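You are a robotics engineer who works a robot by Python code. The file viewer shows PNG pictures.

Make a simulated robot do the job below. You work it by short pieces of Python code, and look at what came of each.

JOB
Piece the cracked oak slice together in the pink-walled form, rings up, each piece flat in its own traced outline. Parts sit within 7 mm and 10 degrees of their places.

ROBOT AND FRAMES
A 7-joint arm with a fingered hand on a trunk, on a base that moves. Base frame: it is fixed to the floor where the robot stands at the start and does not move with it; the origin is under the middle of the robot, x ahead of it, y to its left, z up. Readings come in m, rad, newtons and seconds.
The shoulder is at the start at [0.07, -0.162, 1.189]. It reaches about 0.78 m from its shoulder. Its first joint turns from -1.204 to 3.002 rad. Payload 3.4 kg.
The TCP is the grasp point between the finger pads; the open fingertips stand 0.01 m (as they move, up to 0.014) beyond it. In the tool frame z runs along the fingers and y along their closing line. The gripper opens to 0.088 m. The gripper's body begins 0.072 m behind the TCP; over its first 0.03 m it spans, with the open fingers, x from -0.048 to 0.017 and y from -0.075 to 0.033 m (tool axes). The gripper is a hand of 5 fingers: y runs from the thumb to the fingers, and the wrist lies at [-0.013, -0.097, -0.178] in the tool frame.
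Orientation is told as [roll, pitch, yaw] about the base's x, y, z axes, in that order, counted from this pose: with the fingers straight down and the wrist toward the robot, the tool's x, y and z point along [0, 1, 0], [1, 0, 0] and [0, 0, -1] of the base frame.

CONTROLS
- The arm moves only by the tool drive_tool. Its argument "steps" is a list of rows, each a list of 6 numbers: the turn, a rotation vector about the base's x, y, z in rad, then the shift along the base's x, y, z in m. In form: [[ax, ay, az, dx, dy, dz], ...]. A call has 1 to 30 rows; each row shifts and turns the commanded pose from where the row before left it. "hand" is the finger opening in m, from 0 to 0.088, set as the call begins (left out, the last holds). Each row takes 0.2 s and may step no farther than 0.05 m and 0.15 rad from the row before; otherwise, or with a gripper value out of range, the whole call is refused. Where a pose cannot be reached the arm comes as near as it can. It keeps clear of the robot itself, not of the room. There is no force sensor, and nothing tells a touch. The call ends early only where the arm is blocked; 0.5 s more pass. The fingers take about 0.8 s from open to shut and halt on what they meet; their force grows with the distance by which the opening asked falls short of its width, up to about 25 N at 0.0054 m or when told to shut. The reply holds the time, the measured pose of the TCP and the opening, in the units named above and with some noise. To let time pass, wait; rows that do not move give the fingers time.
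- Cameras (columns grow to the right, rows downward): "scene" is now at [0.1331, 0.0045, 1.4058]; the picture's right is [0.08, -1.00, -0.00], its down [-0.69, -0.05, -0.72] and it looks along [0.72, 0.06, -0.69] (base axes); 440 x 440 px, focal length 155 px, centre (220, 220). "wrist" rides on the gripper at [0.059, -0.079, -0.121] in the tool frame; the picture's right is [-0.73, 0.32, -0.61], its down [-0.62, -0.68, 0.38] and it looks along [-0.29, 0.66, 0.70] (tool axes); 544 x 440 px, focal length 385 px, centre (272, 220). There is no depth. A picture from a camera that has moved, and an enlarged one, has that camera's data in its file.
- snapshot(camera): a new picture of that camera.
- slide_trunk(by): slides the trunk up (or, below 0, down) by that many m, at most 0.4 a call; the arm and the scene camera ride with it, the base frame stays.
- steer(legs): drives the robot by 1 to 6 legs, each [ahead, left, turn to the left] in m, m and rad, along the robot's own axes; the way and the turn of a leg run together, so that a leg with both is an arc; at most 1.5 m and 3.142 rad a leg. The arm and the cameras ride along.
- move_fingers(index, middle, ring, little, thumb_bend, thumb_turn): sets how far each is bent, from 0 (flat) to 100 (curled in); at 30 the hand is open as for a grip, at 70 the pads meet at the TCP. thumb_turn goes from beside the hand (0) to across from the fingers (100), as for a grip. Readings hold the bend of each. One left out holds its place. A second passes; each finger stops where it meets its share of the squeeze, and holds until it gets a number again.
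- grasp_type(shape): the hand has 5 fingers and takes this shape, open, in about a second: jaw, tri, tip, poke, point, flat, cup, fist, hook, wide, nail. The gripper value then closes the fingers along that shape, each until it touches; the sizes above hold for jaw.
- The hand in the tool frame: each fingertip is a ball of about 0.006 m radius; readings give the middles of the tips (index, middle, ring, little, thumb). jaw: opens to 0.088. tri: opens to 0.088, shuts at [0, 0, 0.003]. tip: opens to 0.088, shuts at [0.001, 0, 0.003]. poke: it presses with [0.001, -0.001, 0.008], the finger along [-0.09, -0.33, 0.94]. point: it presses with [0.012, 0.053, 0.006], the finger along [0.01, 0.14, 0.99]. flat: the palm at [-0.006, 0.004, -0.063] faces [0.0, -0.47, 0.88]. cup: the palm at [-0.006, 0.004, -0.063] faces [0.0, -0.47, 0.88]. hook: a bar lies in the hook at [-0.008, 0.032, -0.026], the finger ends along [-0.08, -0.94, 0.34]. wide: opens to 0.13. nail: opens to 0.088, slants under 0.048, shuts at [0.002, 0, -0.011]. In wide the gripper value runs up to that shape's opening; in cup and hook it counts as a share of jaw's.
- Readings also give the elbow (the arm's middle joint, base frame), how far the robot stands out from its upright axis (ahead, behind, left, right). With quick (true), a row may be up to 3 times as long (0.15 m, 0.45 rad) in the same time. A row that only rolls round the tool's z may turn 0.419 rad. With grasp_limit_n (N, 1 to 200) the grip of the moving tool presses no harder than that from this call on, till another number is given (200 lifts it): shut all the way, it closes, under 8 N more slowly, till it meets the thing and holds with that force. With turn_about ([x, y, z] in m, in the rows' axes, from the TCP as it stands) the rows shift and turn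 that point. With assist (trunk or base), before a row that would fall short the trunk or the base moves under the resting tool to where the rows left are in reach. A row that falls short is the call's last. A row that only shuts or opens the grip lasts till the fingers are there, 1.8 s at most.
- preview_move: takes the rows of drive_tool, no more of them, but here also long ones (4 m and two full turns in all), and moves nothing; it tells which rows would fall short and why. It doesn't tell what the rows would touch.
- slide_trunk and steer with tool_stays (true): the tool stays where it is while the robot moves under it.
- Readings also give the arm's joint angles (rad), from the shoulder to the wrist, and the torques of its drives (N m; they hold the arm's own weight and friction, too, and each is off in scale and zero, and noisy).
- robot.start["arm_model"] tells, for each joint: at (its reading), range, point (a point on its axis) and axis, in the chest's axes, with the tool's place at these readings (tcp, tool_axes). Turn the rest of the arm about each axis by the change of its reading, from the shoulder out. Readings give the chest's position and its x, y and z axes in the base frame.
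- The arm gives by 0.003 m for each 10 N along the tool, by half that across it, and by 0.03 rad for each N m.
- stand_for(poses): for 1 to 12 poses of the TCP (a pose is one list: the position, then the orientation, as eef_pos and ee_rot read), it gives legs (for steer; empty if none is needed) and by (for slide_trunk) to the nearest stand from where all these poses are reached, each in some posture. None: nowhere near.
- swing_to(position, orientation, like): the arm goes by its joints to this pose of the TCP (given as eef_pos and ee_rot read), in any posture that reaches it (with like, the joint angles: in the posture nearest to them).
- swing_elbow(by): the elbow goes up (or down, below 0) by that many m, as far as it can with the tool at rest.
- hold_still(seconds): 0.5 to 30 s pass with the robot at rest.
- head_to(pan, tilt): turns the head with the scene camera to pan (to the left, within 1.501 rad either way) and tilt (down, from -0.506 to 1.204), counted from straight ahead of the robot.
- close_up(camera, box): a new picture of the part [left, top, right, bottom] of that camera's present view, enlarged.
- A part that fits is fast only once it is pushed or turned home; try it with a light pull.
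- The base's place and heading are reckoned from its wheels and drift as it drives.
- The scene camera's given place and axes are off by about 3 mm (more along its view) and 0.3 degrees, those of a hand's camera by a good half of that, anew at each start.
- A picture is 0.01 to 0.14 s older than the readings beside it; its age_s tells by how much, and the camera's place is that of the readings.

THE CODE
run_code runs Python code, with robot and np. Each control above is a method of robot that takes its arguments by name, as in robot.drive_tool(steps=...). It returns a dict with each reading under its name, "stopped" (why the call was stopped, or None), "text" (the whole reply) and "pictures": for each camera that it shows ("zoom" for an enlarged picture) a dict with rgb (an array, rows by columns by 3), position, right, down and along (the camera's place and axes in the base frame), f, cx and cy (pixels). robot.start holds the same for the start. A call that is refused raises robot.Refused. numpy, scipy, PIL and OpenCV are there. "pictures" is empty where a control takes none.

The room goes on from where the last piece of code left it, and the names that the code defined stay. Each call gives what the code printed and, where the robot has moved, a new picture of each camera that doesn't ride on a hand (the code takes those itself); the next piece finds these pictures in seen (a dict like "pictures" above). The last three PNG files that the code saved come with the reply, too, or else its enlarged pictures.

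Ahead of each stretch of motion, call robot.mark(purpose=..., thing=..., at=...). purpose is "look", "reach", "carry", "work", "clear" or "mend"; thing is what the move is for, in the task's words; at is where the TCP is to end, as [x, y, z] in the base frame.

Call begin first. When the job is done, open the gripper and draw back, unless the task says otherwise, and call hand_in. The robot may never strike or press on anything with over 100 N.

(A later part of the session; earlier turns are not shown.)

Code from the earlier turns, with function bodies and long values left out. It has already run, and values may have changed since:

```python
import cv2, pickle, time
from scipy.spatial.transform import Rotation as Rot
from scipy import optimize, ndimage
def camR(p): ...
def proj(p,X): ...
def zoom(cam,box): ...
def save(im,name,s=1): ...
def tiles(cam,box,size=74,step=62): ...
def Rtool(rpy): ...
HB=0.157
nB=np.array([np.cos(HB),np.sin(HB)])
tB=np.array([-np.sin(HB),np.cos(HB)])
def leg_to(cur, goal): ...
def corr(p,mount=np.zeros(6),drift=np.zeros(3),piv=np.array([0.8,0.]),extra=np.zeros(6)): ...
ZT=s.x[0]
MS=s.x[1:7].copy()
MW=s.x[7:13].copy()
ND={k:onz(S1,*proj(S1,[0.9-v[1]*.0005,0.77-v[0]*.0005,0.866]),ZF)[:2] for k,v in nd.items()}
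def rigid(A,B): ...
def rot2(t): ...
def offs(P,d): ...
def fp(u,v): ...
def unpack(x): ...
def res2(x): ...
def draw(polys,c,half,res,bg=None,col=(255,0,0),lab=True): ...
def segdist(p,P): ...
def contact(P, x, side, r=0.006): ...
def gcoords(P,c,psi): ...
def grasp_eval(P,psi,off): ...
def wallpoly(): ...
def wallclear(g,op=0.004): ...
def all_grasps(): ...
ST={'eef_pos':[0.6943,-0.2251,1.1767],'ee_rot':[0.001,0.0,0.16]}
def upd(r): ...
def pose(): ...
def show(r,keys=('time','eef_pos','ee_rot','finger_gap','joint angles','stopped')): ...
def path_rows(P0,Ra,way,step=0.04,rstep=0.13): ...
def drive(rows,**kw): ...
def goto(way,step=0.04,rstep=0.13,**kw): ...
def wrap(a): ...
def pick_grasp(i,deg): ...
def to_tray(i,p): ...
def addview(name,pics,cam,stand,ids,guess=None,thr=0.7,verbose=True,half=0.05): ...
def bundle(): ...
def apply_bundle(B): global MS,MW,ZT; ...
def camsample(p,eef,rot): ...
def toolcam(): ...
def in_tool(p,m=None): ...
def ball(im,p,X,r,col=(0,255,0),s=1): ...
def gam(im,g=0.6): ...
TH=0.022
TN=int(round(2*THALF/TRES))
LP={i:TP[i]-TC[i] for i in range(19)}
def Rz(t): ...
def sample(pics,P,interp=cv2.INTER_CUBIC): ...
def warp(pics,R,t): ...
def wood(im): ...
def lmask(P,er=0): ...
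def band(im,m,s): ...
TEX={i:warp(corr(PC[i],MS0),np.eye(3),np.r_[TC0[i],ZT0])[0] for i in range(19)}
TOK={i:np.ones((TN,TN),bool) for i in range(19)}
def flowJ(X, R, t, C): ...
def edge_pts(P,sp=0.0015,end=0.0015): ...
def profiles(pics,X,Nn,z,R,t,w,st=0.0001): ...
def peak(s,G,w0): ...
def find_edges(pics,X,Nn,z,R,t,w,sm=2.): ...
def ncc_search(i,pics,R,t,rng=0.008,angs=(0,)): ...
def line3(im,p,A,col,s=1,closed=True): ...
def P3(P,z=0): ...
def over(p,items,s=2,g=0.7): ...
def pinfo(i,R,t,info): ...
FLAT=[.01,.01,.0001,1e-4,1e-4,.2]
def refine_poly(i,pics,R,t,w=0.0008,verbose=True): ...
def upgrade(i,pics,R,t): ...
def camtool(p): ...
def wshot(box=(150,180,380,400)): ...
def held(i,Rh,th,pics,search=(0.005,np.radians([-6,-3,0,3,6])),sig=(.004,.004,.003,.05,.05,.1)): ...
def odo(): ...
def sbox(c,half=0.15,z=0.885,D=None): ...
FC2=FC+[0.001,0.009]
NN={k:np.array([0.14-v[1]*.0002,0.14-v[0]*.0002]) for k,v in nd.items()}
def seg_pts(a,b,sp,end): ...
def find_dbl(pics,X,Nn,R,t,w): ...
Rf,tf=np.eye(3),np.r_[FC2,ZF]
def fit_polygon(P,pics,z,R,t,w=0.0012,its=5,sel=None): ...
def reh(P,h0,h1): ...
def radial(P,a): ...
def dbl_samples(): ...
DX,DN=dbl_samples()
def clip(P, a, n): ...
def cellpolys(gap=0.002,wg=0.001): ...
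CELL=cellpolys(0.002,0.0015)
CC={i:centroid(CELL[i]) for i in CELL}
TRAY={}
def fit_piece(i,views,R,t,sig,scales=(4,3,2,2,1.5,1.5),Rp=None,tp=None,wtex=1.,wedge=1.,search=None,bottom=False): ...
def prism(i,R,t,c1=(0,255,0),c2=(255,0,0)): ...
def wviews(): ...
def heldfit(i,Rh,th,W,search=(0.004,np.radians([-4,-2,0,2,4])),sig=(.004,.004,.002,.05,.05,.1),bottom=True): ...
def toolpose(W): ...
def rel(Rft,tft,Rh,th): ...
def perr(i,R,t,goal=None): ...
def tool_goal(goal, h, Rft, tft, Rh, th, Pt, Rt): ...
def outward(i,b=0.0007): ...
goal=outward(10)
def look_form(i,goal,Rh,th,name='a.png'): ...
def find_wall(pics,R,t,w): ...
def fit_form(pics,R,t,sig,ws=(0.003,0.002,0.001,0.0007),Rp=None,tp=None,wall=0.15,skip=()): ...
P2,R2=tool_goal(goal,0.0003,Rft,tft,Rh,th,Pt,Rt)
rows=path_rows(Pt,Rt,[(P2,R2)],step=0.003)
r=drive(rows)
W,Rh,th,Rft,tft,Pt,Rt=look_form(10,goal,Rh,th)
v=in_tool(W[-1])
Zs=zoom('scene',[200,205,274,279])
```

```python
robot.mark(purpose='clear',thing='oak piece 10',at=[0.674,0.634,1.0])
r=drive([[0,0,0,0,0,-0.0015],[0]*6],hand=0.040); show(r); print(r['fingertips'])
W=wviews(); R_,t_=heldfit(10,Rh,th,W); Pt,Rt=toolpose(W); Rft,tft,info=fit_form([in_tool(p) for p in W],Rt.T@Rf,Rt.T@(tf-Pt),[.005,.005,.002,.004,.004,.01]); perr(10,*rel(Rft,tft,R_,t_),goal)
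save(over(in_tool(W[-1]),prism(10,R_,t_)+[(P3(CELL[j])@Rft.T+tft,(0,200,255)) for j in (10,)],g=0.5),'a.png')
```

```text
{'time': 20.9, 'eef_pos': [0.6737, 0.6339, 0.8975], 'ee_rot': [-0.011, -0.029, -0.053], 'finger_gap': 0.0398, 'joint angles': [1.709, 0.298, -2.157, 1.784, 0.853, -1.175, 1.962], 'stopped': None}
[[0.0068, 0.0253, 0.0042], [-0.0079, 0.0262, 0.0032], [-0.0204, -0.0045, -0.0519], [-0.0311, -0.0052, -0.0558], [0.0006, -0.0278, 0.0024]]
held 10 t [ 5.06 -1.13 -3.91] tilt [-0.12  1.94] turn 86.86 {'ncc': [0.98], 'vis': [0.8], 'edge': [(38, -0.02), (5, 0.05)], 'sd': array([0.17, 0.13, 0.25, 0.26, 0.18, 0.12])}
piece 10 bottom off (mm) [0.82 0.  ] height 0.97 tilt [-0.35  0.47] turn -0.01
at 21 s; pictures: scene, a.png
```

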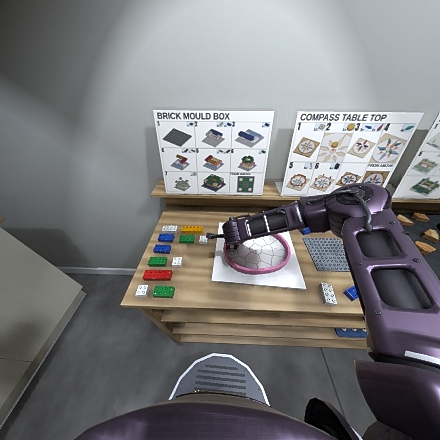

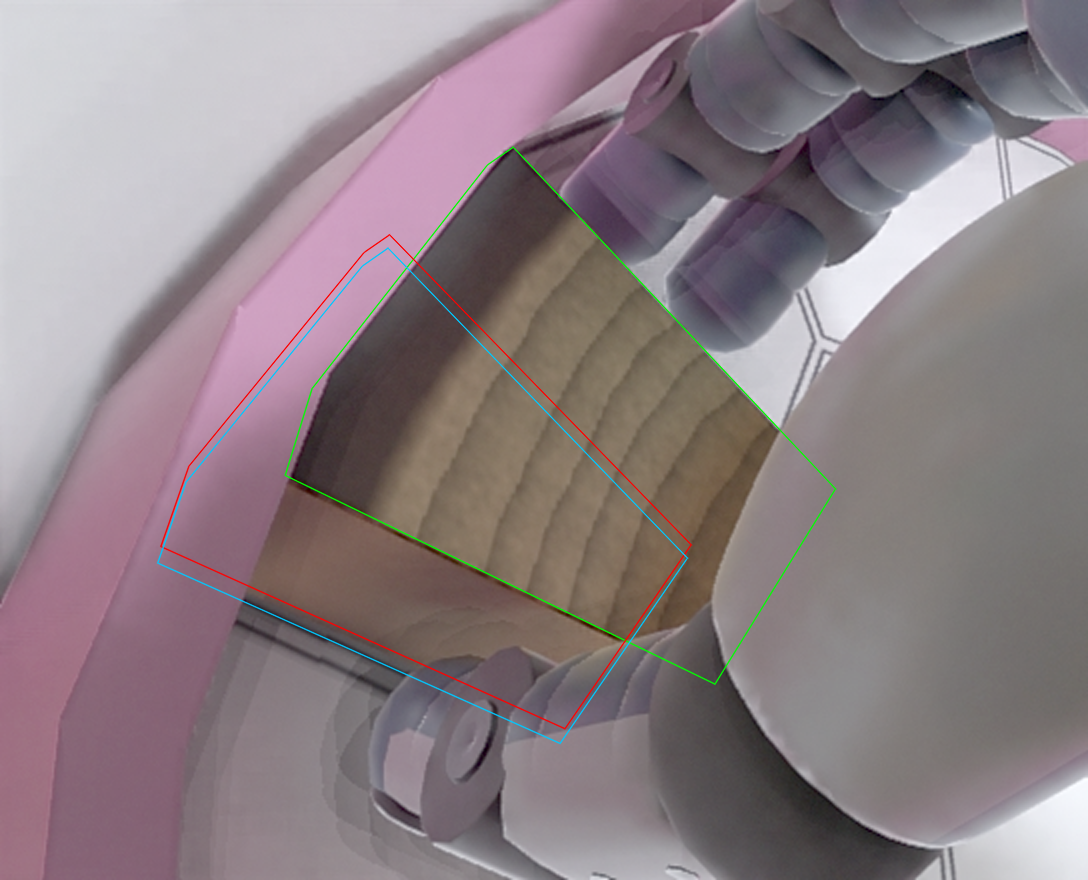

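```python
import re
def chest():
    ax=np.array(ST['chest axes']); return np.array(ST['chest position']),np.arctan2(ax[0][1],ax[0][0])
def prev_rel(way):
    # way: list of (x,y,z,yaw) relative to the robot; yaw unwrapped; returns preview text
    c,h=chest(); P,R=pose(); y0=wrap(ST['ee_rot'][2]-h); rows=[]
    for k,(x,y,z,yw) in enumerate(way):
        Q=np.r_[c[:2]+rot2(h)@[x,y],z]; rv=np.array([0,0,yw-y0])
        if k==0:
            Rl=Rtool([0,0,ST['ee_rot'][2]]); rows.append([float(v) for v in np.r_[Rot.from_matrix(Rl@R.T).as_rotvec(),0,0,0.05]]); P=P+[0,0,0.05]
        rows.append([float(v) for v in np.r_[rv,Q-P]]); P=Q; y0=yw
    return robot.preview_move(steps=rows)
t0=time.time()
pv=prev_rel([(0.5,-0.1,0.9,np.radians(a)) for a in range(0,200,10)]); print(pv['text'],time.time()-t0)
pv=prev_rel([(0.5,-0.1,0.9,np.radians(-a)) for a in range(0,200,10)]); print(pv['text'])
```

```text
would fall short: row 18, 19, 20, 21 (row 18: joint 3, 5, 6 at its end (1 is at the shoulder); short by 0.003 m and 0.122 rad; no clear posture reaches the last pose from here; it does with the base 0.1 m ahead and 0.0 to the left; it does with the tool turned by [0.07, -0.244, 0.0] rad about the base axes; with assist the robot looks for a place from which the rows are in reach)
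fingertips at the last pose, as now bent (base frame): [[0.63, 0.537, 0.896], [0.626, 0.55, 0.896], [0.652, 0.573, 0.952], [0.649, 0.583, 0.955], [0.68, 0.56, 0.897]] 0.4390089511871338
would fall short: row 14, 15, 16, 17, 18, 19, 20, 21 (row 14: joint 3, 6 at its end (1 is at the shoulder); short by 0.002 m and 0.087 rad; no clear posture reaches the last pose from here; it does with the base 0.1 m ahead and 0.0 to the left; it does with the tool turned by [-0.017, -0.262, 0.0] rad about the base axes; with assist the robot looks for a place from which the rows are in reach)
fingertips at the last pose, as now bent (base frame): [[0.627, 0.546, 0.896], [0.628, 0.56, 0.896], [0.659, 0.572, 0.952], [0.66, 0.582, 0.955], [0.681, 0.55, 0.897]]
at 21 s; pictures: scene
```

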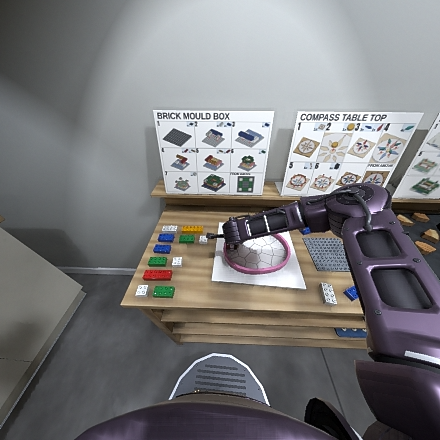

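```python
def first_short(pv):
    m=re.search(r'would fall short: row (\d+)',pv['text']); return int(m.group(1)) if m else None
YR={}
t0=time.time()
for x in(0.38,0.44,0.5,0.55,0.6,0.64,0.68):
    line=[]
    for y in(-0.45,-0.35,-0.25,-0.15,-0.05,0.05,0.15):
        res=[]
        for sg in(-1,1):
            A=[sg*a for a in range(0,230,10)]
            k=first_short(prev_rel([(x,y,0.895,np.radians(a)) for a in A]))
            res.append(A[-1] if k is None else (None if k<=2 else A[k-3]))
        YR[x,y]=res; line.append(res)
    print(x,line)
print(time.time()-t0)
save(np.zeros((8,8,3),np.uint8),'a.png')
```

```text
0.38 [[-80, 100], [-60, 140], [-40, 220], [-60, 220], [-50, 220], [-60, 220], [-30, 180]]
0.44 [[-120, 90], [-110, 120], [-110, 170], [-100, 220], [-100, 220], [-100, 180], [-40, 160]]
0.5 [[-130, 70], [-120, 100], [-120, 130], [-120, 140], [-110, 150], [-80, 150], [-40, 130]]
0.55 [[-120, 40], [-120, 80], [-110, 100], [-100, 120], [-90, 130], [-70, 120], [-40, 100]]
0.6 [[-90, 20], [-110, 50], [-100, 80], [-90, 100], [-80, 100], [-60, 90], [-20, 70]]
0.64 [[None, None], [-90, 30], [-90, 60], [-80, 70], [-70, 70], [-40, 70], [0, 40]]
0.68 [[None, None], [-60, 10], [-70, 30], [-60, 50], [-40, 50], [-20, 40], [None, None]]
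38.376861333847046
at 21 s; pictures: scene, a.png
```

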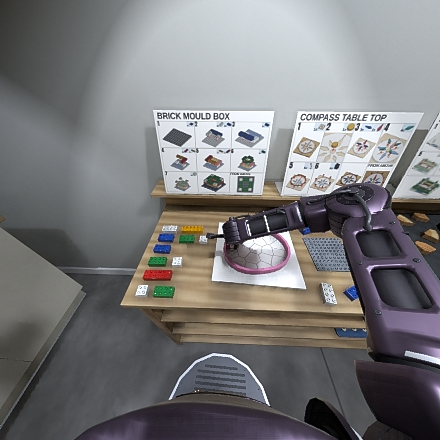

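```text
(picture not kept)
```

```python
# world (= first tray frame) pose of the form frame
_k=[k for k in ND if len(k)>1]; thw,tw_=rigid(np.array([NN[k] for k in _k]),np.array([ND[k] for k in _k])); print(np.degrees(thw),tw_)
FW=(thw,tw_.copy())
D=[-thw,FC2-rot2(-thw)@tw_]     # world -> odometry: p_o = rot2(D0) p + D1
def w2o(p): return rot2(D[0])@np.asarray(p)[:2]+D[1]
def o2w(p): return rot2(-D[0])@(np.asarray(p)[:2]-D[1])
def yawof(R): return np.arctan2(R[1,0],R[0,0])
def gl_of(i,g): return np.r_[g['tcp']-CC[i],0]
def pick_world(i,g):
    R,t=TRAY[i]; return (R@gl_of(i,g)+t)[:2],wrap(g['psi']+yawof(R))
def place_world(i,g): return rot2(FW[0])@g['tcp']+FW[1],wrap(g['psi']+FW[0])
def stand(p,x,y,dh=0.,nmax=0.215):
    h=HB+dh; b=p-rot2(h)@[x,y]; ex=b@nB-nmax
    if ex>0: b=b-ex*nB
    return np.r_[b,h]
def relof(p,b): return rot2(-b[2])@(p-b[:2])
YAW={'v':None}
def relyaw():
    c,h=chest(); a=wrap(ST['ee_rot'][2]-h)
    if a<np.radians(-140): a+=2*np.pi
    return a
def arm_to_rel(x,y,z,yw,lift=0.03,step=0.04,rstep=0.14,hand=None,run=True,first=0.012,back=None):
    c,h=chest(); P,R=pose(); Q=np.r_[c[:2]+rot2(h)@[x,y],z]; y0=relyaw()
    Rl=Rtool([0,0,ST['ee_rot'][2]]); P1=P+[0,0,lift]
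    if back is not None: P1[:2]+=back
    rows=path_rows(P,R,[(P+[0,0,first],R),(P1,Rl)],step=0.025) if lift>0 else []
    if lift<=0: P1=P; Rl=R
    # rise first, travel later, on one curve
    n=int(max(2,np.ceil(max(np.linalg.norm(Q-P1)*1.25/step,abs(yw-y0)/rstep)))); s=np.linspace(0,1,n+1)
    pts=np.c_[P1[:2]+np.outer(s**1.3,Q[:2]-P1[:2]),P1[2]+(Q[2]-P1[2])*(1-(1-s)**1.6)]
    rr=[list(np.r_[0,0,(yw-y0)/n,d]) for d in np.diff(pts,axis=0)]
    if lift<=0: 
        rv=Rot.from_matrix(Rtool([0,0,ST['ee_rot'][2]])@R.T).as_rotvec(); rr[0][0]+=rv[0]; rr[0][1]+=rv[1]
    rr=[[float(v) for v in r] for r in rr]; al=rows+rr
    assert max(np.linalg.norm(r[3:]) for r in al)<0.05 and max(np.linalg.norm(r[:3]) for r in al)<0.15, al
    pv=robot.preview_move(steps=al[:30]) if len(al)<=30 else robot.preview_move(steps=rows+[[float(v) for v in np.sum(rr[k:k+2],0)] for k in range(0,len(rr),2)])
    if 'every row is in reach' not in pv['text']: print(pv['text']); raise RuntimeError('short')
    if not run: return al
    return drive(al) if hand is None else drive(al,hand=hand)
PLACED={10:(np.eye(3),np.r_[CC[10],TH])}
def scene_tiles(c,half): return [corr(p,MS) for p in tiles('scene',sbox(c,half))]
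def survey(name='a.png',ids=None,wrist=True):
    global Rf,tf
    S=scene_tiles(tf[:2],0.145)
    R,t,info=fit_form(S,Rf,tf,[.005,.005,1e-4,1e-4,1e-4,.02]); pinfo('form',R,t-tf,info); Rf,tf=R,t
    for i in (PLACED if ids is None else ids):
        Rp,tp=PLACED[i]; Rp=Rz(yawof(Rp)); tp=np.r_[tp[:2],TH]
        R,t,info=fit_piece(i,[S],Rf@Rp,Rf@tp+tf,[.005,.005,1e-5,1e-4,1e-4,.1],search=(0.004,np.radians([-3,0,3])))
        ok=info['ncc'] and info['ncc'][0]>0.6 and info['vis'][0]>0.5
        Rn,tn=Rf.T@R,Rf.T@(t-tf)
        print(i,'off',np.round((tn[:2]-CC[i])*1e3,2),'turn',round(np.degrees(yawof(Rn)),2),'moved',np.round((tn-tp)[:2]*1e3,1),info['ncc'],info['vis'],info['edge'],'' if ok else 'NOT SEEN')
        if ok: PLACED[i]=(Rn,tn)
    P=np.stack(np.meshgrid(0.135-np.arange(1080)*0.00025,0.135-np.arange(1080)*0.00025,indexing='ij')+(np.full((1080,1080),TH),),-1)
    bg=gam(np.clip(sample(S,P@Rf.T+tf)[0],0,255),0.75)
    bg=draw({j:CELL[j] for j in CELL if j not in PLACED},[0,0],0.135,0.00025,bg,(0,160,255),True)
    bg=draw({j:(P3(LP[j])@PLACED[j][0].T+PLACED[j][1])[:,:2] for j in PLACED},[0,0],0.135,0.00025,bg,(0,255,0),False); save(bg,name)
    return S
g=pick_grasp(18,93); print(g)
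pw,yw=pick_world(18,g); b=stand(pw,0.42,-0.2); print(pw,np.degrees(yw),b,relof(pw,b))
robot.mark(purpose='reach',thing='oak piece 18',at=[*map(float,w2o(pw)),float(ZT)])
x,y=relof(pw-0.015*np.array([-np.sin(yw),np.cos(yw)]),b)
r=arm_to_rel(x,y,ZT+0.11,wrap(yw-b[2])); show(r)
S=survey()
```

```text
-0.35356646804283776 [0.6709 0.5371]
{'psi': np.float64(1.6231562043547265), 'off': np.float64(0.0014999999999999979), 'worst': np.float64(18.176786329883242), 'ang': array([18., 18., 18.]), 'w': np.float64(0.050342659280624674), 'tcp': array([0.084 , 0.0025]), 'tips': array([[ 0.0759,  0.0312],
       [ 0.0889,  0.0362],
       [ 0.0856, -0.0286]]), 'skew': np.float64(-0.00433401380586497), 'com': np.float64(-0.0014999999999999979), 'yd': array([-0.0523,  0.9986]), 'xd': array([-0.9986, -0.0523]), 'wall': 0.0011827807067064013, 'cost': np.float64(19.87699047164273)}
[ 0.6816 -0.4928] 109.33687245204712 [ 0.2354 -0.3609  0.157 ] [ 0.42 -0.2 ]
{'time': 25.0, 'eef_pos': [0.5988, 0.4484, 0.9967], 'ee_rot': [0.005, 0.002, 1.871], 'finger_gap': 0.0402, 'joint angles': [1.798, 1.066, -1.915, 1.73, 2.279, -1.173, -1.292], 'stopped': None}
form [ 0.04  0.06 -0.05] [ 0.   -0.    0.01] {'lines': (1002, 0.03), 'wall': (612, 0.08), 'bad': 161, 'sd': array([0.04, 0.01, 0.06, 0.01, 0.01, 0.01])}
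10 off [1.93 1.22] turn 0.16 moved [1.9 1.2] [0.99] [0.95] [(50, -0.02)]
at 25 s; pictures: scene, a.png
```

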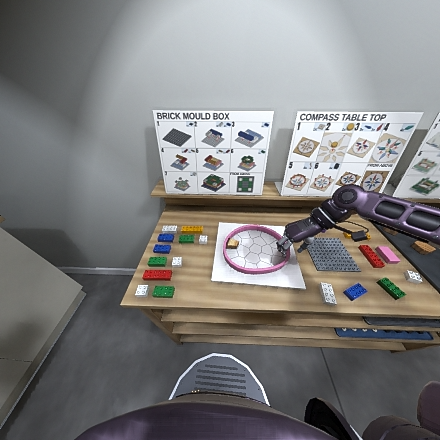

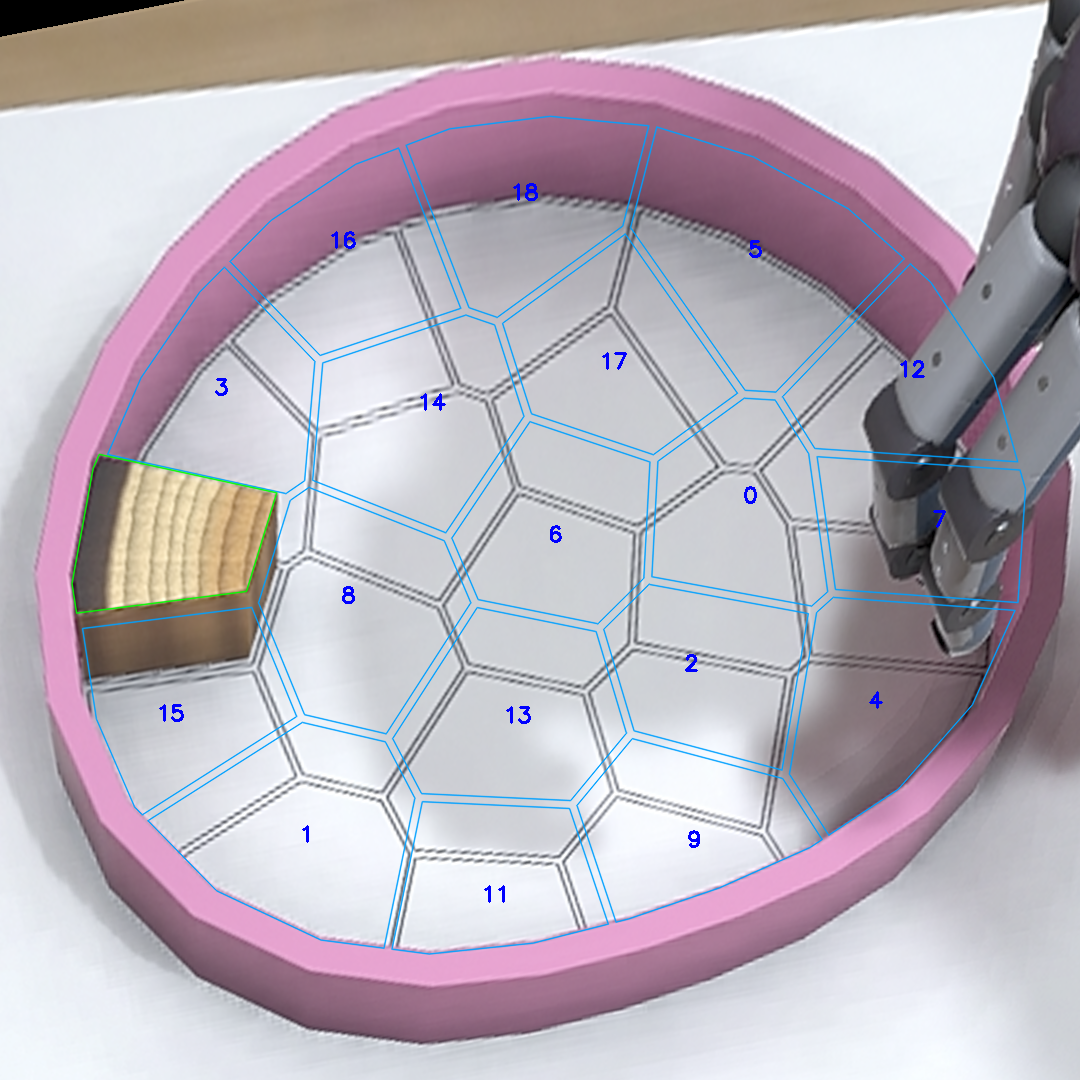

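```python
Wq=robot.snapshot(camera='wrist')['pictures']['wrist']; Pt,Rt=toolpose([Wq]); uv=proj(corr(Wq,MW),Rf@np.r_[CC[10],TH]+tf); print(uv)
WQ=[Wq]+tiles('wrist',[0,0,400,440],size=150,step=125)
Rft,tft,info=fit_form([in_tool(p) for p in WQ],Rt.T@Rf,Rt.T@(tf-Pt),[.005,.005,.002,.004,.004,.01]); pinfo('form',Rt@Rft,Rt@tft+Pt-tf,info)
def in_frame(p,R,t):
    q=dict(p); Rc=R.T@camR(p).T; q.update(position=R.T@(p['position']-t),right=Rc[:,0],down=Rc[:,1],along=Rc[:,2]); return q
Wf=[in_frame(in_tool(p),Rft,tft) for p in WQ]; Sf=[in_frame(p,Rf,tf) for p in S]
R,t,info=fit_piece(10,[Sf,Wf],*PLACED[10],[.005,.005,.005,1e-4,1e-4,.1]); pinfo(10,R,t-np.r_[CC[10],0],info)
X,Nn,K=edge_pts(LP[10],0.0007)
for nm,v in(('scene',Sf),('wrist',Wf)):
  for z in(0,-0.022,-0.023):
    d,g_,iw=find_edges(v,X,Nn,z,R,t,0.001,2.5); print(nm,z,[(k,round(float(np.median(d[(K==k)&(g_>0.015)])*1e3),2)) for k in range(len(LP[10])) if ((K==k)&(g_>0.015)).sum()>8])
print(np.round(LP[10]*1e3))
def sideview(pics,i,R,t,k):
    a,b=LP[i][k],LP[i][(k+1)%len(LP[i])]; L=np.linalg.norm(b-a); u=(b-a)/L
    ss,zz=np.meshgrid(np.arange(-0.005,L+0.005,0.00005),np.arange(0.004,-0.03,-0.00005))
    im=gam(np.clip(sample(pics,np.concatenate([a+ss[...,None]*u,zz[...,None]],-1)@R.T+t)[0],0,255),0.6)
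    for z in(0,-0.022): im[int((0.004-z)/0.00005),::4]=(0,255,0)
    return im
kk=int(np.argmin([((a+b)/2)[0] for a,b in zip(LP[10],np.roll(LP[10],-1,0))]))
save(sideview(Sf,10,R,t,kk),'a.png'); save(sideview(Wf,10,R,t,kk),'b.png'); save(Wq['rgb'],'c.png')
```

```text
[358.8732 256.8658]
form [-0.27 -0.05 -0.62] [-0.01  0.03  0.11] {'lines': (488, 0.03), 'wall': (199, 0.08), 'bad': 153, 'sd': array([0.03, 0.04, 0.05, 0.02, 0.02, 0.01])}
10 [ 1.09  1.17 23.06] [0.   0.   0.17] {'ncc': [0.99], 'vis': [0.95], 'edge': [(53, -0.03), (1, 0.11)], 'sd': array([0.78, 0.05, 0.99, 0.01, 0.01, 0.17])}
scene 0 [(1, 0.57), (3, 0.01), (4, -0.01), (5, -0.16)]
scene -0.022 [(1, 0.38), (3, 0.5), (4, 0.27), (5, 0.01)]
scene -0.023 [(1, 0.38), (3, -0.23), (4, 0.04), (5, -0.36)]
wrist 0 []
wrist -0.022 [(3, 0.67)]
wrist -0.023 [(3, 0.22)]
[[ 21.  16.]
 [ 17.  18.]
 [-12.  23.]
 [-19.  22.]
 [-14. -20.]
 [ 11. -28.]]
at 25 s; pictures: a.png, b.png, c.png
```

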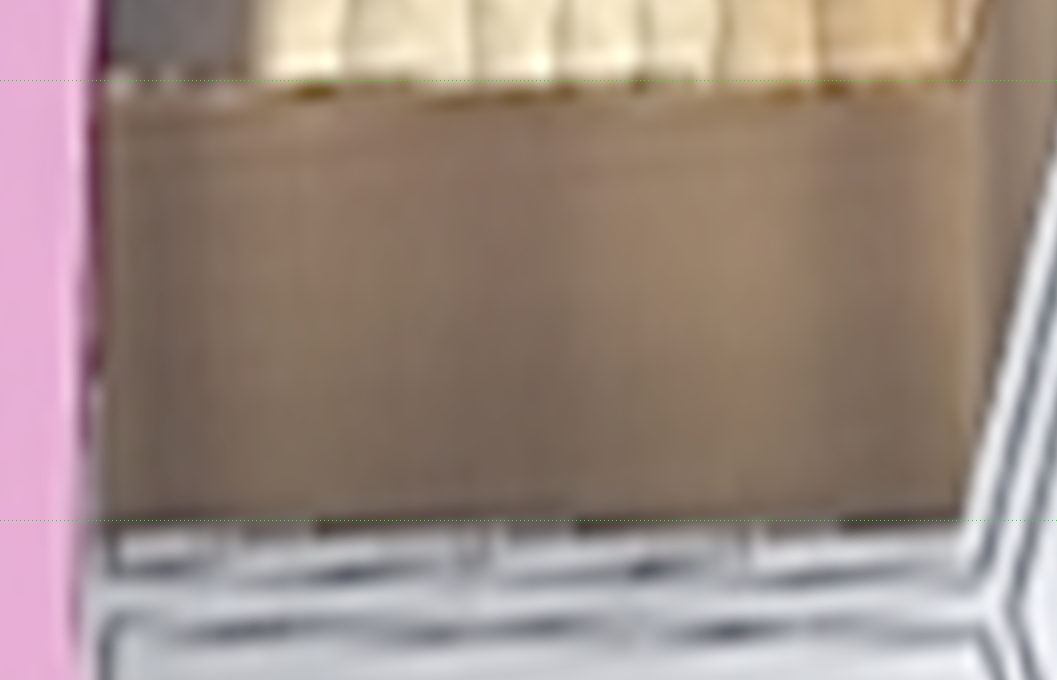

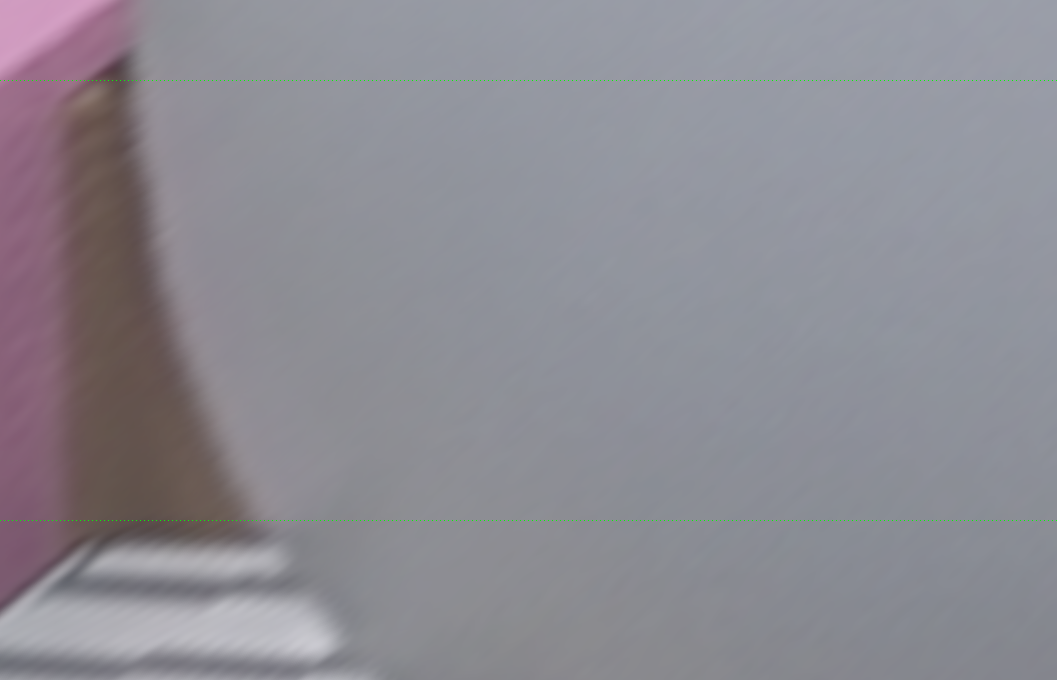

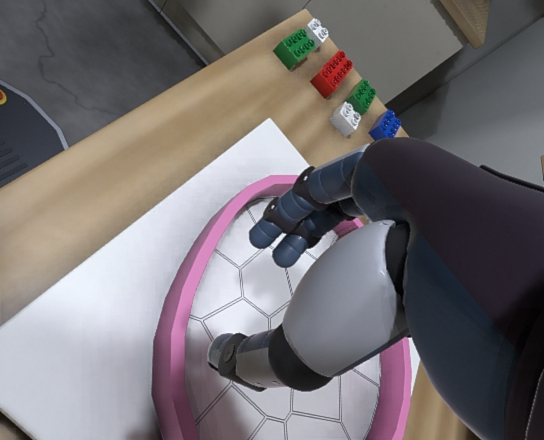

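```python
Pt,Rt=camtool(W[0])
for wall in(0.15,0):
    Rft,tft,info=fit_form([in_tool(p) for p in W],Rt.T@Rf,Rt.T@(tf-Pt),[.005,.005,.002,.004,.004,.01],wall=wall); pinfo('form',Rt@Rft,Rt@tft+Pt-tf,info)
    Wf=[in_frame(in_tool(p),Rft,tft) for p in W]
    for z in(0.022,0.0225,0.023):
        R,t,info=fit_piece(10,[Wf],np.eye(3),np.r_[CC[10]+[0.001,0.001],z],[.005,.005,1e-5,1e-4,1e-4,.1]); pinfo(10,R,t-np.r_[CC[10],0],info)
    R,t,info=fit_piece(10,[Wf,Sf],np.eye(3),np.r_[CC[10]+[0.001,0.001],z],[.005,.005,.003,1e-4,1e-4,.1]); pinfo('both',R,t-np.r_[CC[10],0],info)
def fortho(pics,z,c=(0,0),half=0.135,res=0.00025):
    n=int(round(2*half/res)); P=np.stack(np.meshgrid(c[0]+half-np.arange(n)*res,c[1]+half-np.arange(n)*res,indexing='ij')+(np.full((n,n),z),),-1)
    return gam(np.clip(sample(pics,P)[0],0,255),0.6)
im=fortho(Wf,0,CC[10]-[0.02,0.02],0.07,0.00012); d,g_=find_dbl(Wf,DX,DN,np.eye(3),np.zeros(3),0.0007)
for x_,dd,gg in zip(DX,d,g_):
    if gg>0.07: cv2.circle(im,(int((CC[10][1]+0.05-x_[1])/0.00012),int((CC[10][0]+0.05-x_[0])/0.00012)),2,(0,255,0) if abs(dd)<0.0002 else (255,0,0),-1)
save(im,'a.png')
```

```text
form [ 1.56  0.35 -1.03] [-0.05 -0.07  0.05] {'lines': (201, 0.06), 'wall': (63, 0.11), 'bad': 60, 'sd': array([0.06, 0.09, 0.09, 0.04, 0.03, 0.02])}
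10 [ 1.74  0.31 22.  ] [-0.   -0.    0.21] {'ncc': [0.95], 'vis': [0.8], 'edge': [(50, -0.01)], 'sd': array([0.03, 0.02, 0.01, 0.01, 0.01, 0.11])}
10 [ 1.4   0.58 22.5 ] [-0.    0.    0.15] {'ncc': [0.97], 'vis': [0.8], 'edge': [(37, -0.04)], 'sd': array([0.03, 0.02, 0.01, 0.01, 0.01, 0.11])}
10 [ 1.05  0.85 23.  ] [-0.    0.    0.13] {'ncc': [0.98], 'vis': [0.79], 'edge': [(35, -0.09)], 'sd': array([0.03, 0.02, 0.01, 0.01, 0.01, 0.11])}
both [ 0.65  1.15 23.57] [0.   0.   0.19] {'ncc': [0.98, 0.99], 'vis': [0.79, 0.95], 'edge': [(38, -0.12), (53, -0.04)], 'sd': array([0.05, 0.03, 0.06, 0.01, 0.01, 0.09])}
form [ 1.5   0.45 -0.93] [-0.03 -0.05  0.06] {'lines': (199, 0.06), 'wall': (0, 0), 'bad': 23, 'sd': array([0.07, 0.13, 0.13, 0.04, 0.03, 0.03])}
10 [ 1.7   0.28 22.  ] [-0.  -0.   0.2] {'ncc': [0.96], 'vis': [0.8], 'edge': [(47, -0.02)], 'sd': array([0.03, 0.02, 0.01, 0.01, 0.01, 0.11])}
10 [ 1.36  0.56 22.5 ] [-0.    0.    0.14] {'ncc': [0.97], 'vis': [0.8], 'edge': [(38, -0.05)], 'sd': array([0.03, 0.02, 0.01, 0.01, 0.01, 0.11])}
10 [ 1.    0.82 23.  ] [-0.    0.    0.14] {'ncc': [0.98], 'vis': [0.79], 'edge': [(35, -0.09)], 'sd': array([0.03, 0.02, 0.01, 0.01, 0.01, 0.11])}
both [ 0.58  1.15 23.62] [0.  0.  0.2] {'ncc': [0.98, 0.99], 'vis': [0.78, 0.95], 'edge': [(37, -0.14), (52, -0.05)], 'sd': array([0.05, 0.03, 0.06, 0.01, 0.01, 0.09])}
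at 25 s; pictures: a.png
```

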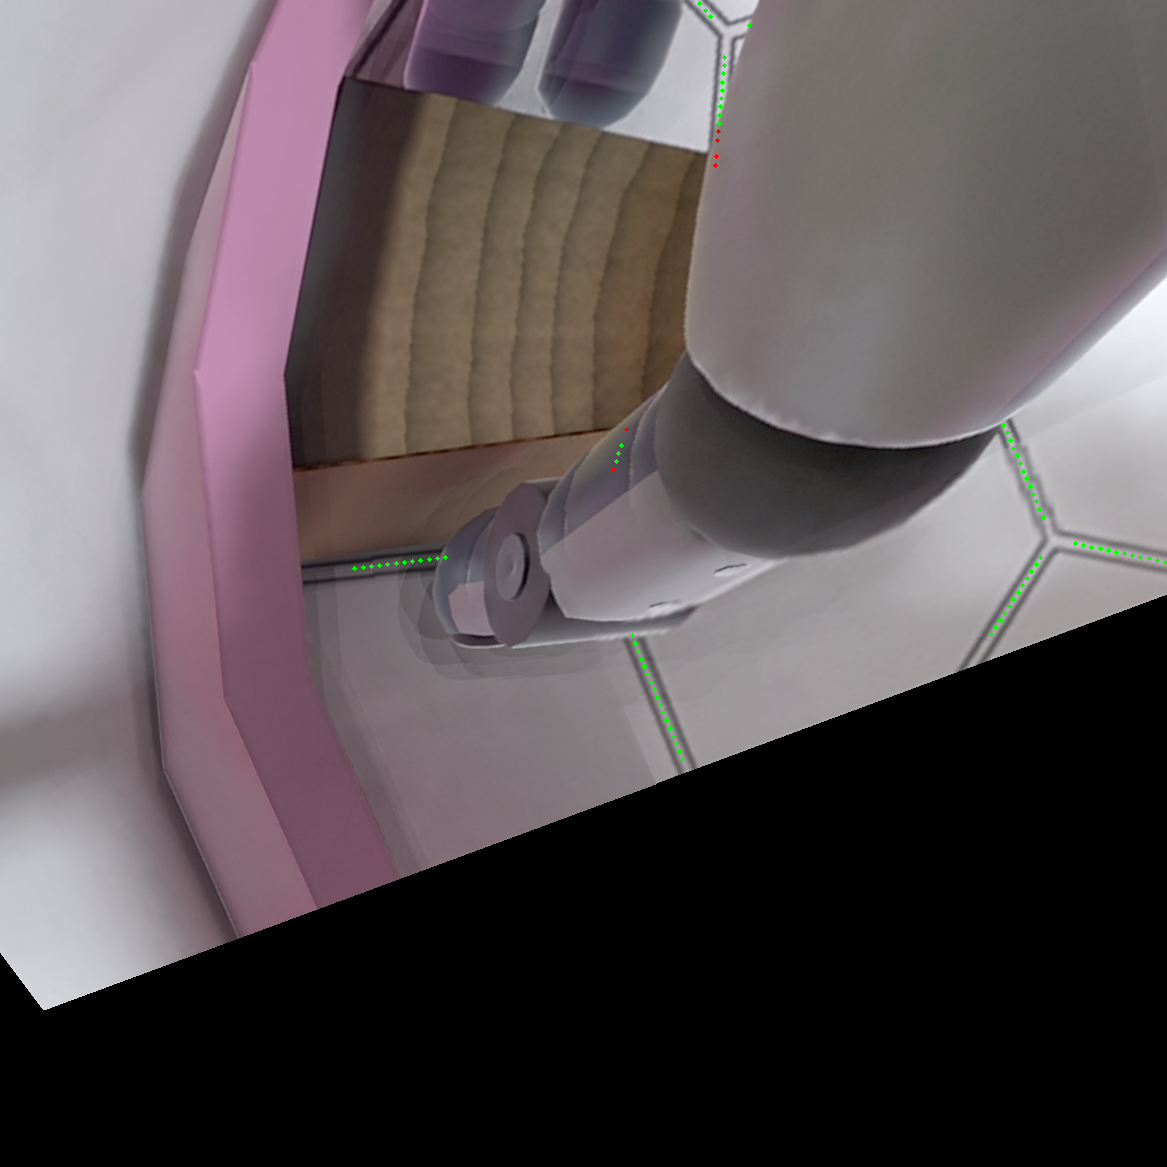

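```python
TH=0.0229; PLACED[10]=(Rz(np.radians(0.17)),np.r_[CC[10]+[0.0011,0.0010],TH])
LOGB=[]
def set_D_from_form():
    D[0]=yawof(Rf)-FW[0]; D[1]=tf[:2]-rot2(D[0])@FW[1]
def drive_base(bw):
    goal=np.r_[w2o(bw[:2]),bw[2]+D[0]]; c,h=chest(); cur=odo(); lg=leg_to(cur,goal)
    r=upd(robot.steer(legs=[lg])); e=odo()-goal; LOGB.append((lg,e)); print('leg',np.round(lg,3),'landed off',np.round(e,3),r['stopped'],'t',r['time']); return r
LEFT=[i for i in range(19) if i!=10]
def tray_o(i): R,t=TRAY[i]; return Rz(D[0])@R,np.r_[w2o(t),ZT]
def locate_tray(name='a.png',rng=0.022):
    cs=np.array([w2o(TRAY[i][1]) for i in LEFT]); lo,hi=cs.min(0),cs.max(0)
    S=scene_tiles((lo+hi)/2,max(hi-lo)/2+0.06); A=[];B=[];ids=[];dy=[]
    for i in LEFT:
        R,t=tray_o(i); sc,R,t=ncc_search(i,S,R,t,rng)
        if sc<0.3: continue
        R,t,info=fit_piece(i,[S],R,t,FLAT,scales=(4,3,2))
        if info['ncc'] and info['ncc'][0]>0.7 and info['vis'][0]>0.75: A.append(TRAY[i][1][:2]);B.append(t[:2]);ids.append(i);dy.append(wrap(yawof(R)-yawof(TRAY[i][0])))
    A=np.array(A);B=np.array(B); m=np.ones(len(A),bool); old=[D[0],D[1].copy()]
    if len(A)==0: print('no piece seen'); return S
    for _ in range(4):
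        if m.sum()>=3: a,b=rigid(A[m],B[m])
        else: a=np.median(np.array(dy)[m]); b=(B[m]-A[m]@rot2(a).T).mean(0)
        e=np.linalg.norm(A@rot2(a).T+b-B,axis=1); m=e<max(0.001,2*np.median(e))
    D[0]=a;D[1]=b; print('tray: seen',ids,'resid',np.round(e*1e3,1),'drift change',np.round((w2o(A[0])-rot2(old[0])@A[0]-old[1])*1e3,1),round(np.degrees(a-old[0]),2))
    for i,p,ok,d_ in zip(ids,B,m,dy):
        if not ok: TRAY[i]=(Rz(d_-a)@TRAY[i][0],np.r_[o2w(p),ZT]); print('moved',i)
    print('base n,v',np.round([o2w(odo())@nB,o2w(odo())@tB],3),'heading',round(np.degrees(odo()[2]-D[0]-HB),1))
    return S
def wzoom_at(X,half=85):
    a=robot.snapshot(camera='wrist')['pictures']['wrist']; camsample(a,ST['eef_pos'],ST['ee_rot']); uv=proj(corr(a,MW),X)
    l=int(np.clip(uv[0]-half*1.236,0,544-2*half*1.236)); t=int(np.clip(uv[1]-half,0,440-2*half))
    return [a,zoom('wrist',[l,t,l+int(2*half*1.236),t+2*half])]
def see_piece(i,name='a.png'):
    R,t=tray_o(i); W=wzoom_at(t,70); Pt,Rt=toolpose(W); v=[in_tool(p) for p in W]; v=[in_frame(p,Rt.T,-Rt.T@Pt) for p in v]
    R,t,info=fit_piece(i,[v],R,t,FLAT,search=(0.006,np.radians([-2,0,2]))); pinfo(i,R,t-tray_o(i)[1],info)
    if info['vis'] and info['vis'][0]>0.9 and info['ncc'][0]>0.7:
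        R2,t2,inf2=fit_piece(i,[v],R,t,[.001,.001,.001,2e-3,2e-3,.02],wtex=0.1,scales=(2,2,1.5,1.5,1.5),bottom=True); pinfo('  edges',R2,t2-t,inf2)
        TEX[i]=warp(v,R2,t2)[0]; TOK[i]=np.ones((TN,TN),bool); print('  texture renewed')
    save(over(v[1],prism(i,R,t)),name); return R,t,Pt,Rt
set_D_from_form(); drive_base(b); S=locate_tray(); R,t,Pt,Rt=see_piece(18)
```

```text
leg [-0.036 -0.954  0.041] landed off [-0.005  0.023  0.023] None t 30.5
tray: seen [0, 1, 2, 3, 4, 5, 6, 8, 9, 12, 14, 15, 16, 17, 18] resid [0.  0.1 0.  0.  0.  0.1 0.1 0.  0.  0.  0.  0.  0.  0.  0. ] drift change [-4.8  2.4] 0.54
base n,v [ 0.178 -0.366] heading 0.8
18 [-0.82 -0.7   0.11] [ 0.   -0.   17.21] {'ncc': [0.98], 'vis': [0.96], 'edge': [(94, 0.05)], 'sd': array([0.02, 0.03, 0.09, 0.01, 0.01, 0.06])}
  edges [-0.03 -0.23  0.75] [-0.14  0.13 17.17] {'ncc': [0.99], 'vis': [0.95], 'edge': [(98, -0.0), (40, 0.06)], 'sd': array([0.03, 0.06, 0.22, 0.09, 0.1 , 0.09])}
  texture renewed
at 31 s; pictures: scene, a.png
```

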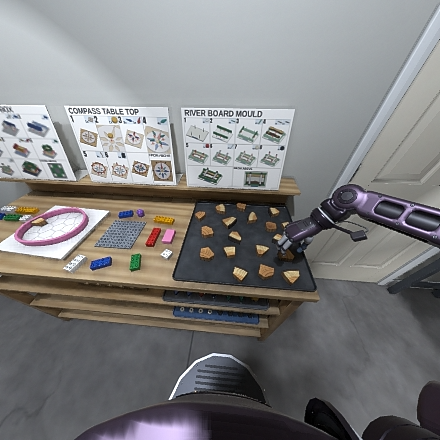

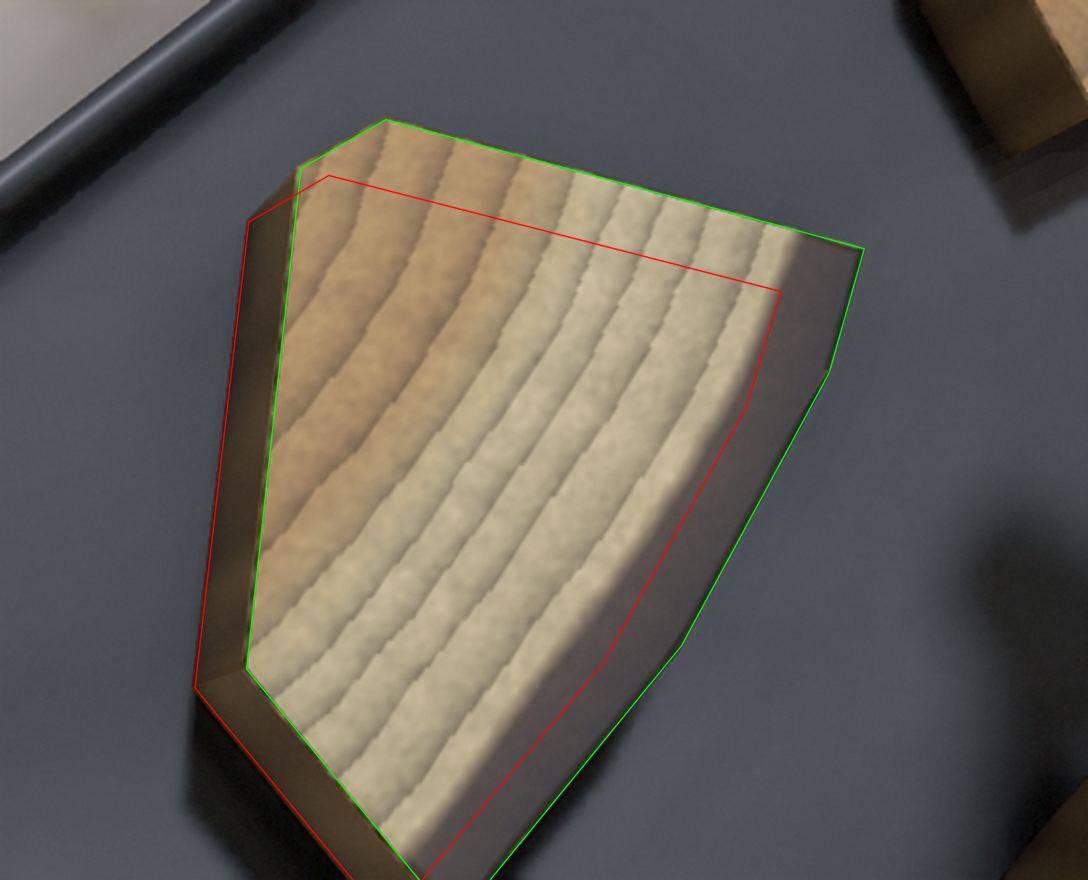

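```python
def find_edges(pics,X,Nn,z,R,t,w,sm=2.):
    s,pr,ok=profiles(pics,X,Nn,z,R,t,w+0.0008)
    G=np.linalg.norm(ndimage.gaussian_filter1d(pr,sm,axis=1,order=1)/(pr.mean(1,keepdims=True)+15),axis=2)
    d,g,k=peak(s,G,w*0.7)
    r=np.arange(len(k)); ins=pr[r,np.clip(k-7,0,len(s)-1)]+2
    return d,g*ok,(ins[:,1]>1.12*ins[:,2])&(ins[:,0]>1.01*ins[:,1])
def see_piece(i,name='a.png',renew=True):
    R,t=tray_o(i); W=wzoom_at(t,90); Pt,Rt=toolpose(W); v=[in_tool(p) for p in W]; v=[in_frame(p,Rt.T,-Rt.T@Pt) for p in v]
    R,t,info=fit_piece(i,[v],R,t,FLAT,search=(0.006,np.radians([-2,0,2]))); pinfo(i,R,t-tray_o(i)[1],info)
    if renew and info['vis'] and info['vis'][0]>0.93 and info['ncc'][0]>0.7:
        R2,t2,inf2=fit_piece(i,[v],R,t,[.001,.001,.0007,2e-3,2e-3,.02],wtex=0.5,scales=(2,2,1.5,1.5,1.5),bottom=True); pinfo('  edges',R2,t2-t,inf2)
        TEX[i]=warp(v,R2,t2)[0]; print('  texture renewed')
    save(over(v[1],prism(i,R,t)),name); return R,t,Pt,Rt
TEX[18]=warp(S,*fit_piece(18,[S],*tray_o(18),FLAT,wtex=0.1)[:2])[0]
R,t,Pt,Rt=see_piece(18)
def descend(i,g,R,t,Pt,Rt,depth=0.001,extra=0.022):
    gl=gl_of(i,g); tgt=R@gl+t+[0,0,-depth]+np.r_[rot2(yawof(R))@g['yd']*0.0008,0]; Rg=Rtool([0,0,yawof(R)+g['psi']])
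    rows=path_rows(Pt,Rt,[(tgt+[0,0,0.035],Rg)],step=0.03)+[[0,0,0,0,0,-d] for d in(0.02,0.01,0.005)]
    pv=robot.preview_move(steps=rows)
    if 'every row is in reach' not in pv['text']: print(pv['text']); raise RuntimeError('short')
    r=drive(rows,hand=float(min(0.088,g['w']+abs(g['skew'])+extra))); show(r)
    W=wzoom_at(tgt,105); Pt,Rt=toolpose(W)
    Rh,th,info=fit_piece(i,[[in_tool(p) for p in W]],Rt.T@R,Rt.T@(t-Pt),[.004,.004,.002,.004,.004,.05],search=(0.005,),bottom=True)
    gp=Rh@gl+th; print('grip point in tool',np.round(gp*1e3,2),{k:v for k,v in info.items() if k!='H'})
    return Rh,th,gp,Rt
def close(i,Rh,th,gp,Rt,depth=0.001,force=10,name='a.png'):
    e=gp-[0,-0.0008,-depth]; e=e*(np.abs(e)>[0.0015,0.003,0.0009])
    if e.any():
        drive([[0,0,0,*map(float,Rt@e)]]); th=th-e; print('corrected',np.round(e*1e3,1))
    r=drive([[0]*6],hand=0.0,grasp_limit_n=force); print(r['finger_gap'],[r['fingertips'][k] for k in(0,1,4)])
    W=wzoom_at(np.array(r['eef_pos']),105); Rh,th=heldfit(i,Rh,th,W,search=(0.005,np.radians([-6,-3,0,3,6])))
    save(over(in_tool(W[-1]),prism(i,Rh,th)),name); return Rh,th
Rh,th,gp,Rt=descend(18,g,R,t,Pt,Rt,depth=0.002)
Rh,th=close(18,Rh,th,gp,Rt,depth=0.002,name='b.png')
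```

```text
18 [-0.82 -0.7   0.05] [ 0.   -0.   17.25] {'ncc': [0.98], 'vis': [0.96], 'edge': [(94, 0.04)], 'sd': array([0.02, 0.03, 0.09, 0.01, 0.01, 0.06])}
  edges [-0.02 -0.17  0.54] [-0.15  0.13 17.2 ] {'ncc': [0.98], 'vis': [0.95], 'edge': [(98, 0.0), (40, 0.08)], 'sd': array([0.03, 0.05, 0.2 , 0.09, 0.1 , 0.07])}
  texture renewed
{'time': 32.0, 'eef_pos': [0.6887, -0.4837, 0.8859], 'ee_rot': [-0.002, -0.001, 1.924], 'finger_gap': 0.0762, 'joint angles': [1.557, 1.115, -1.977, 1.686, 2.227, -0.993, -1.513], 'stopped': None}
grip point in tool [ 1.32 -0.2  -3.22] {'ncc': [0.93], 'vis': [0.92], 'edge': [(63, -0.02), (28, 0.06)], 'sd': array([0.05, 0.07, 0.11, 0.11, 0.12, 0.09])}
corrected [ 0.   0.  -1.2]
0.0474 [[0.0072, 0.0259, 0.0033], [-0.0066, 0.0304, 0.005], [0.0004, -0.0316, 0.003]]
held 18 t [-1.28 -0.61 -1.6 ] tilt [-0.56  0.32] turn -175.36 {'ncc': [0.93], 'vis': [0.9], 'edge': [(59, -0.02), (30, 0.0)], 'sd': array([0.05, 0.08, 0.12, 0.15, 0.14, 0.1 ])}
at 34 s; pictures: scene, a.png, b.png
```

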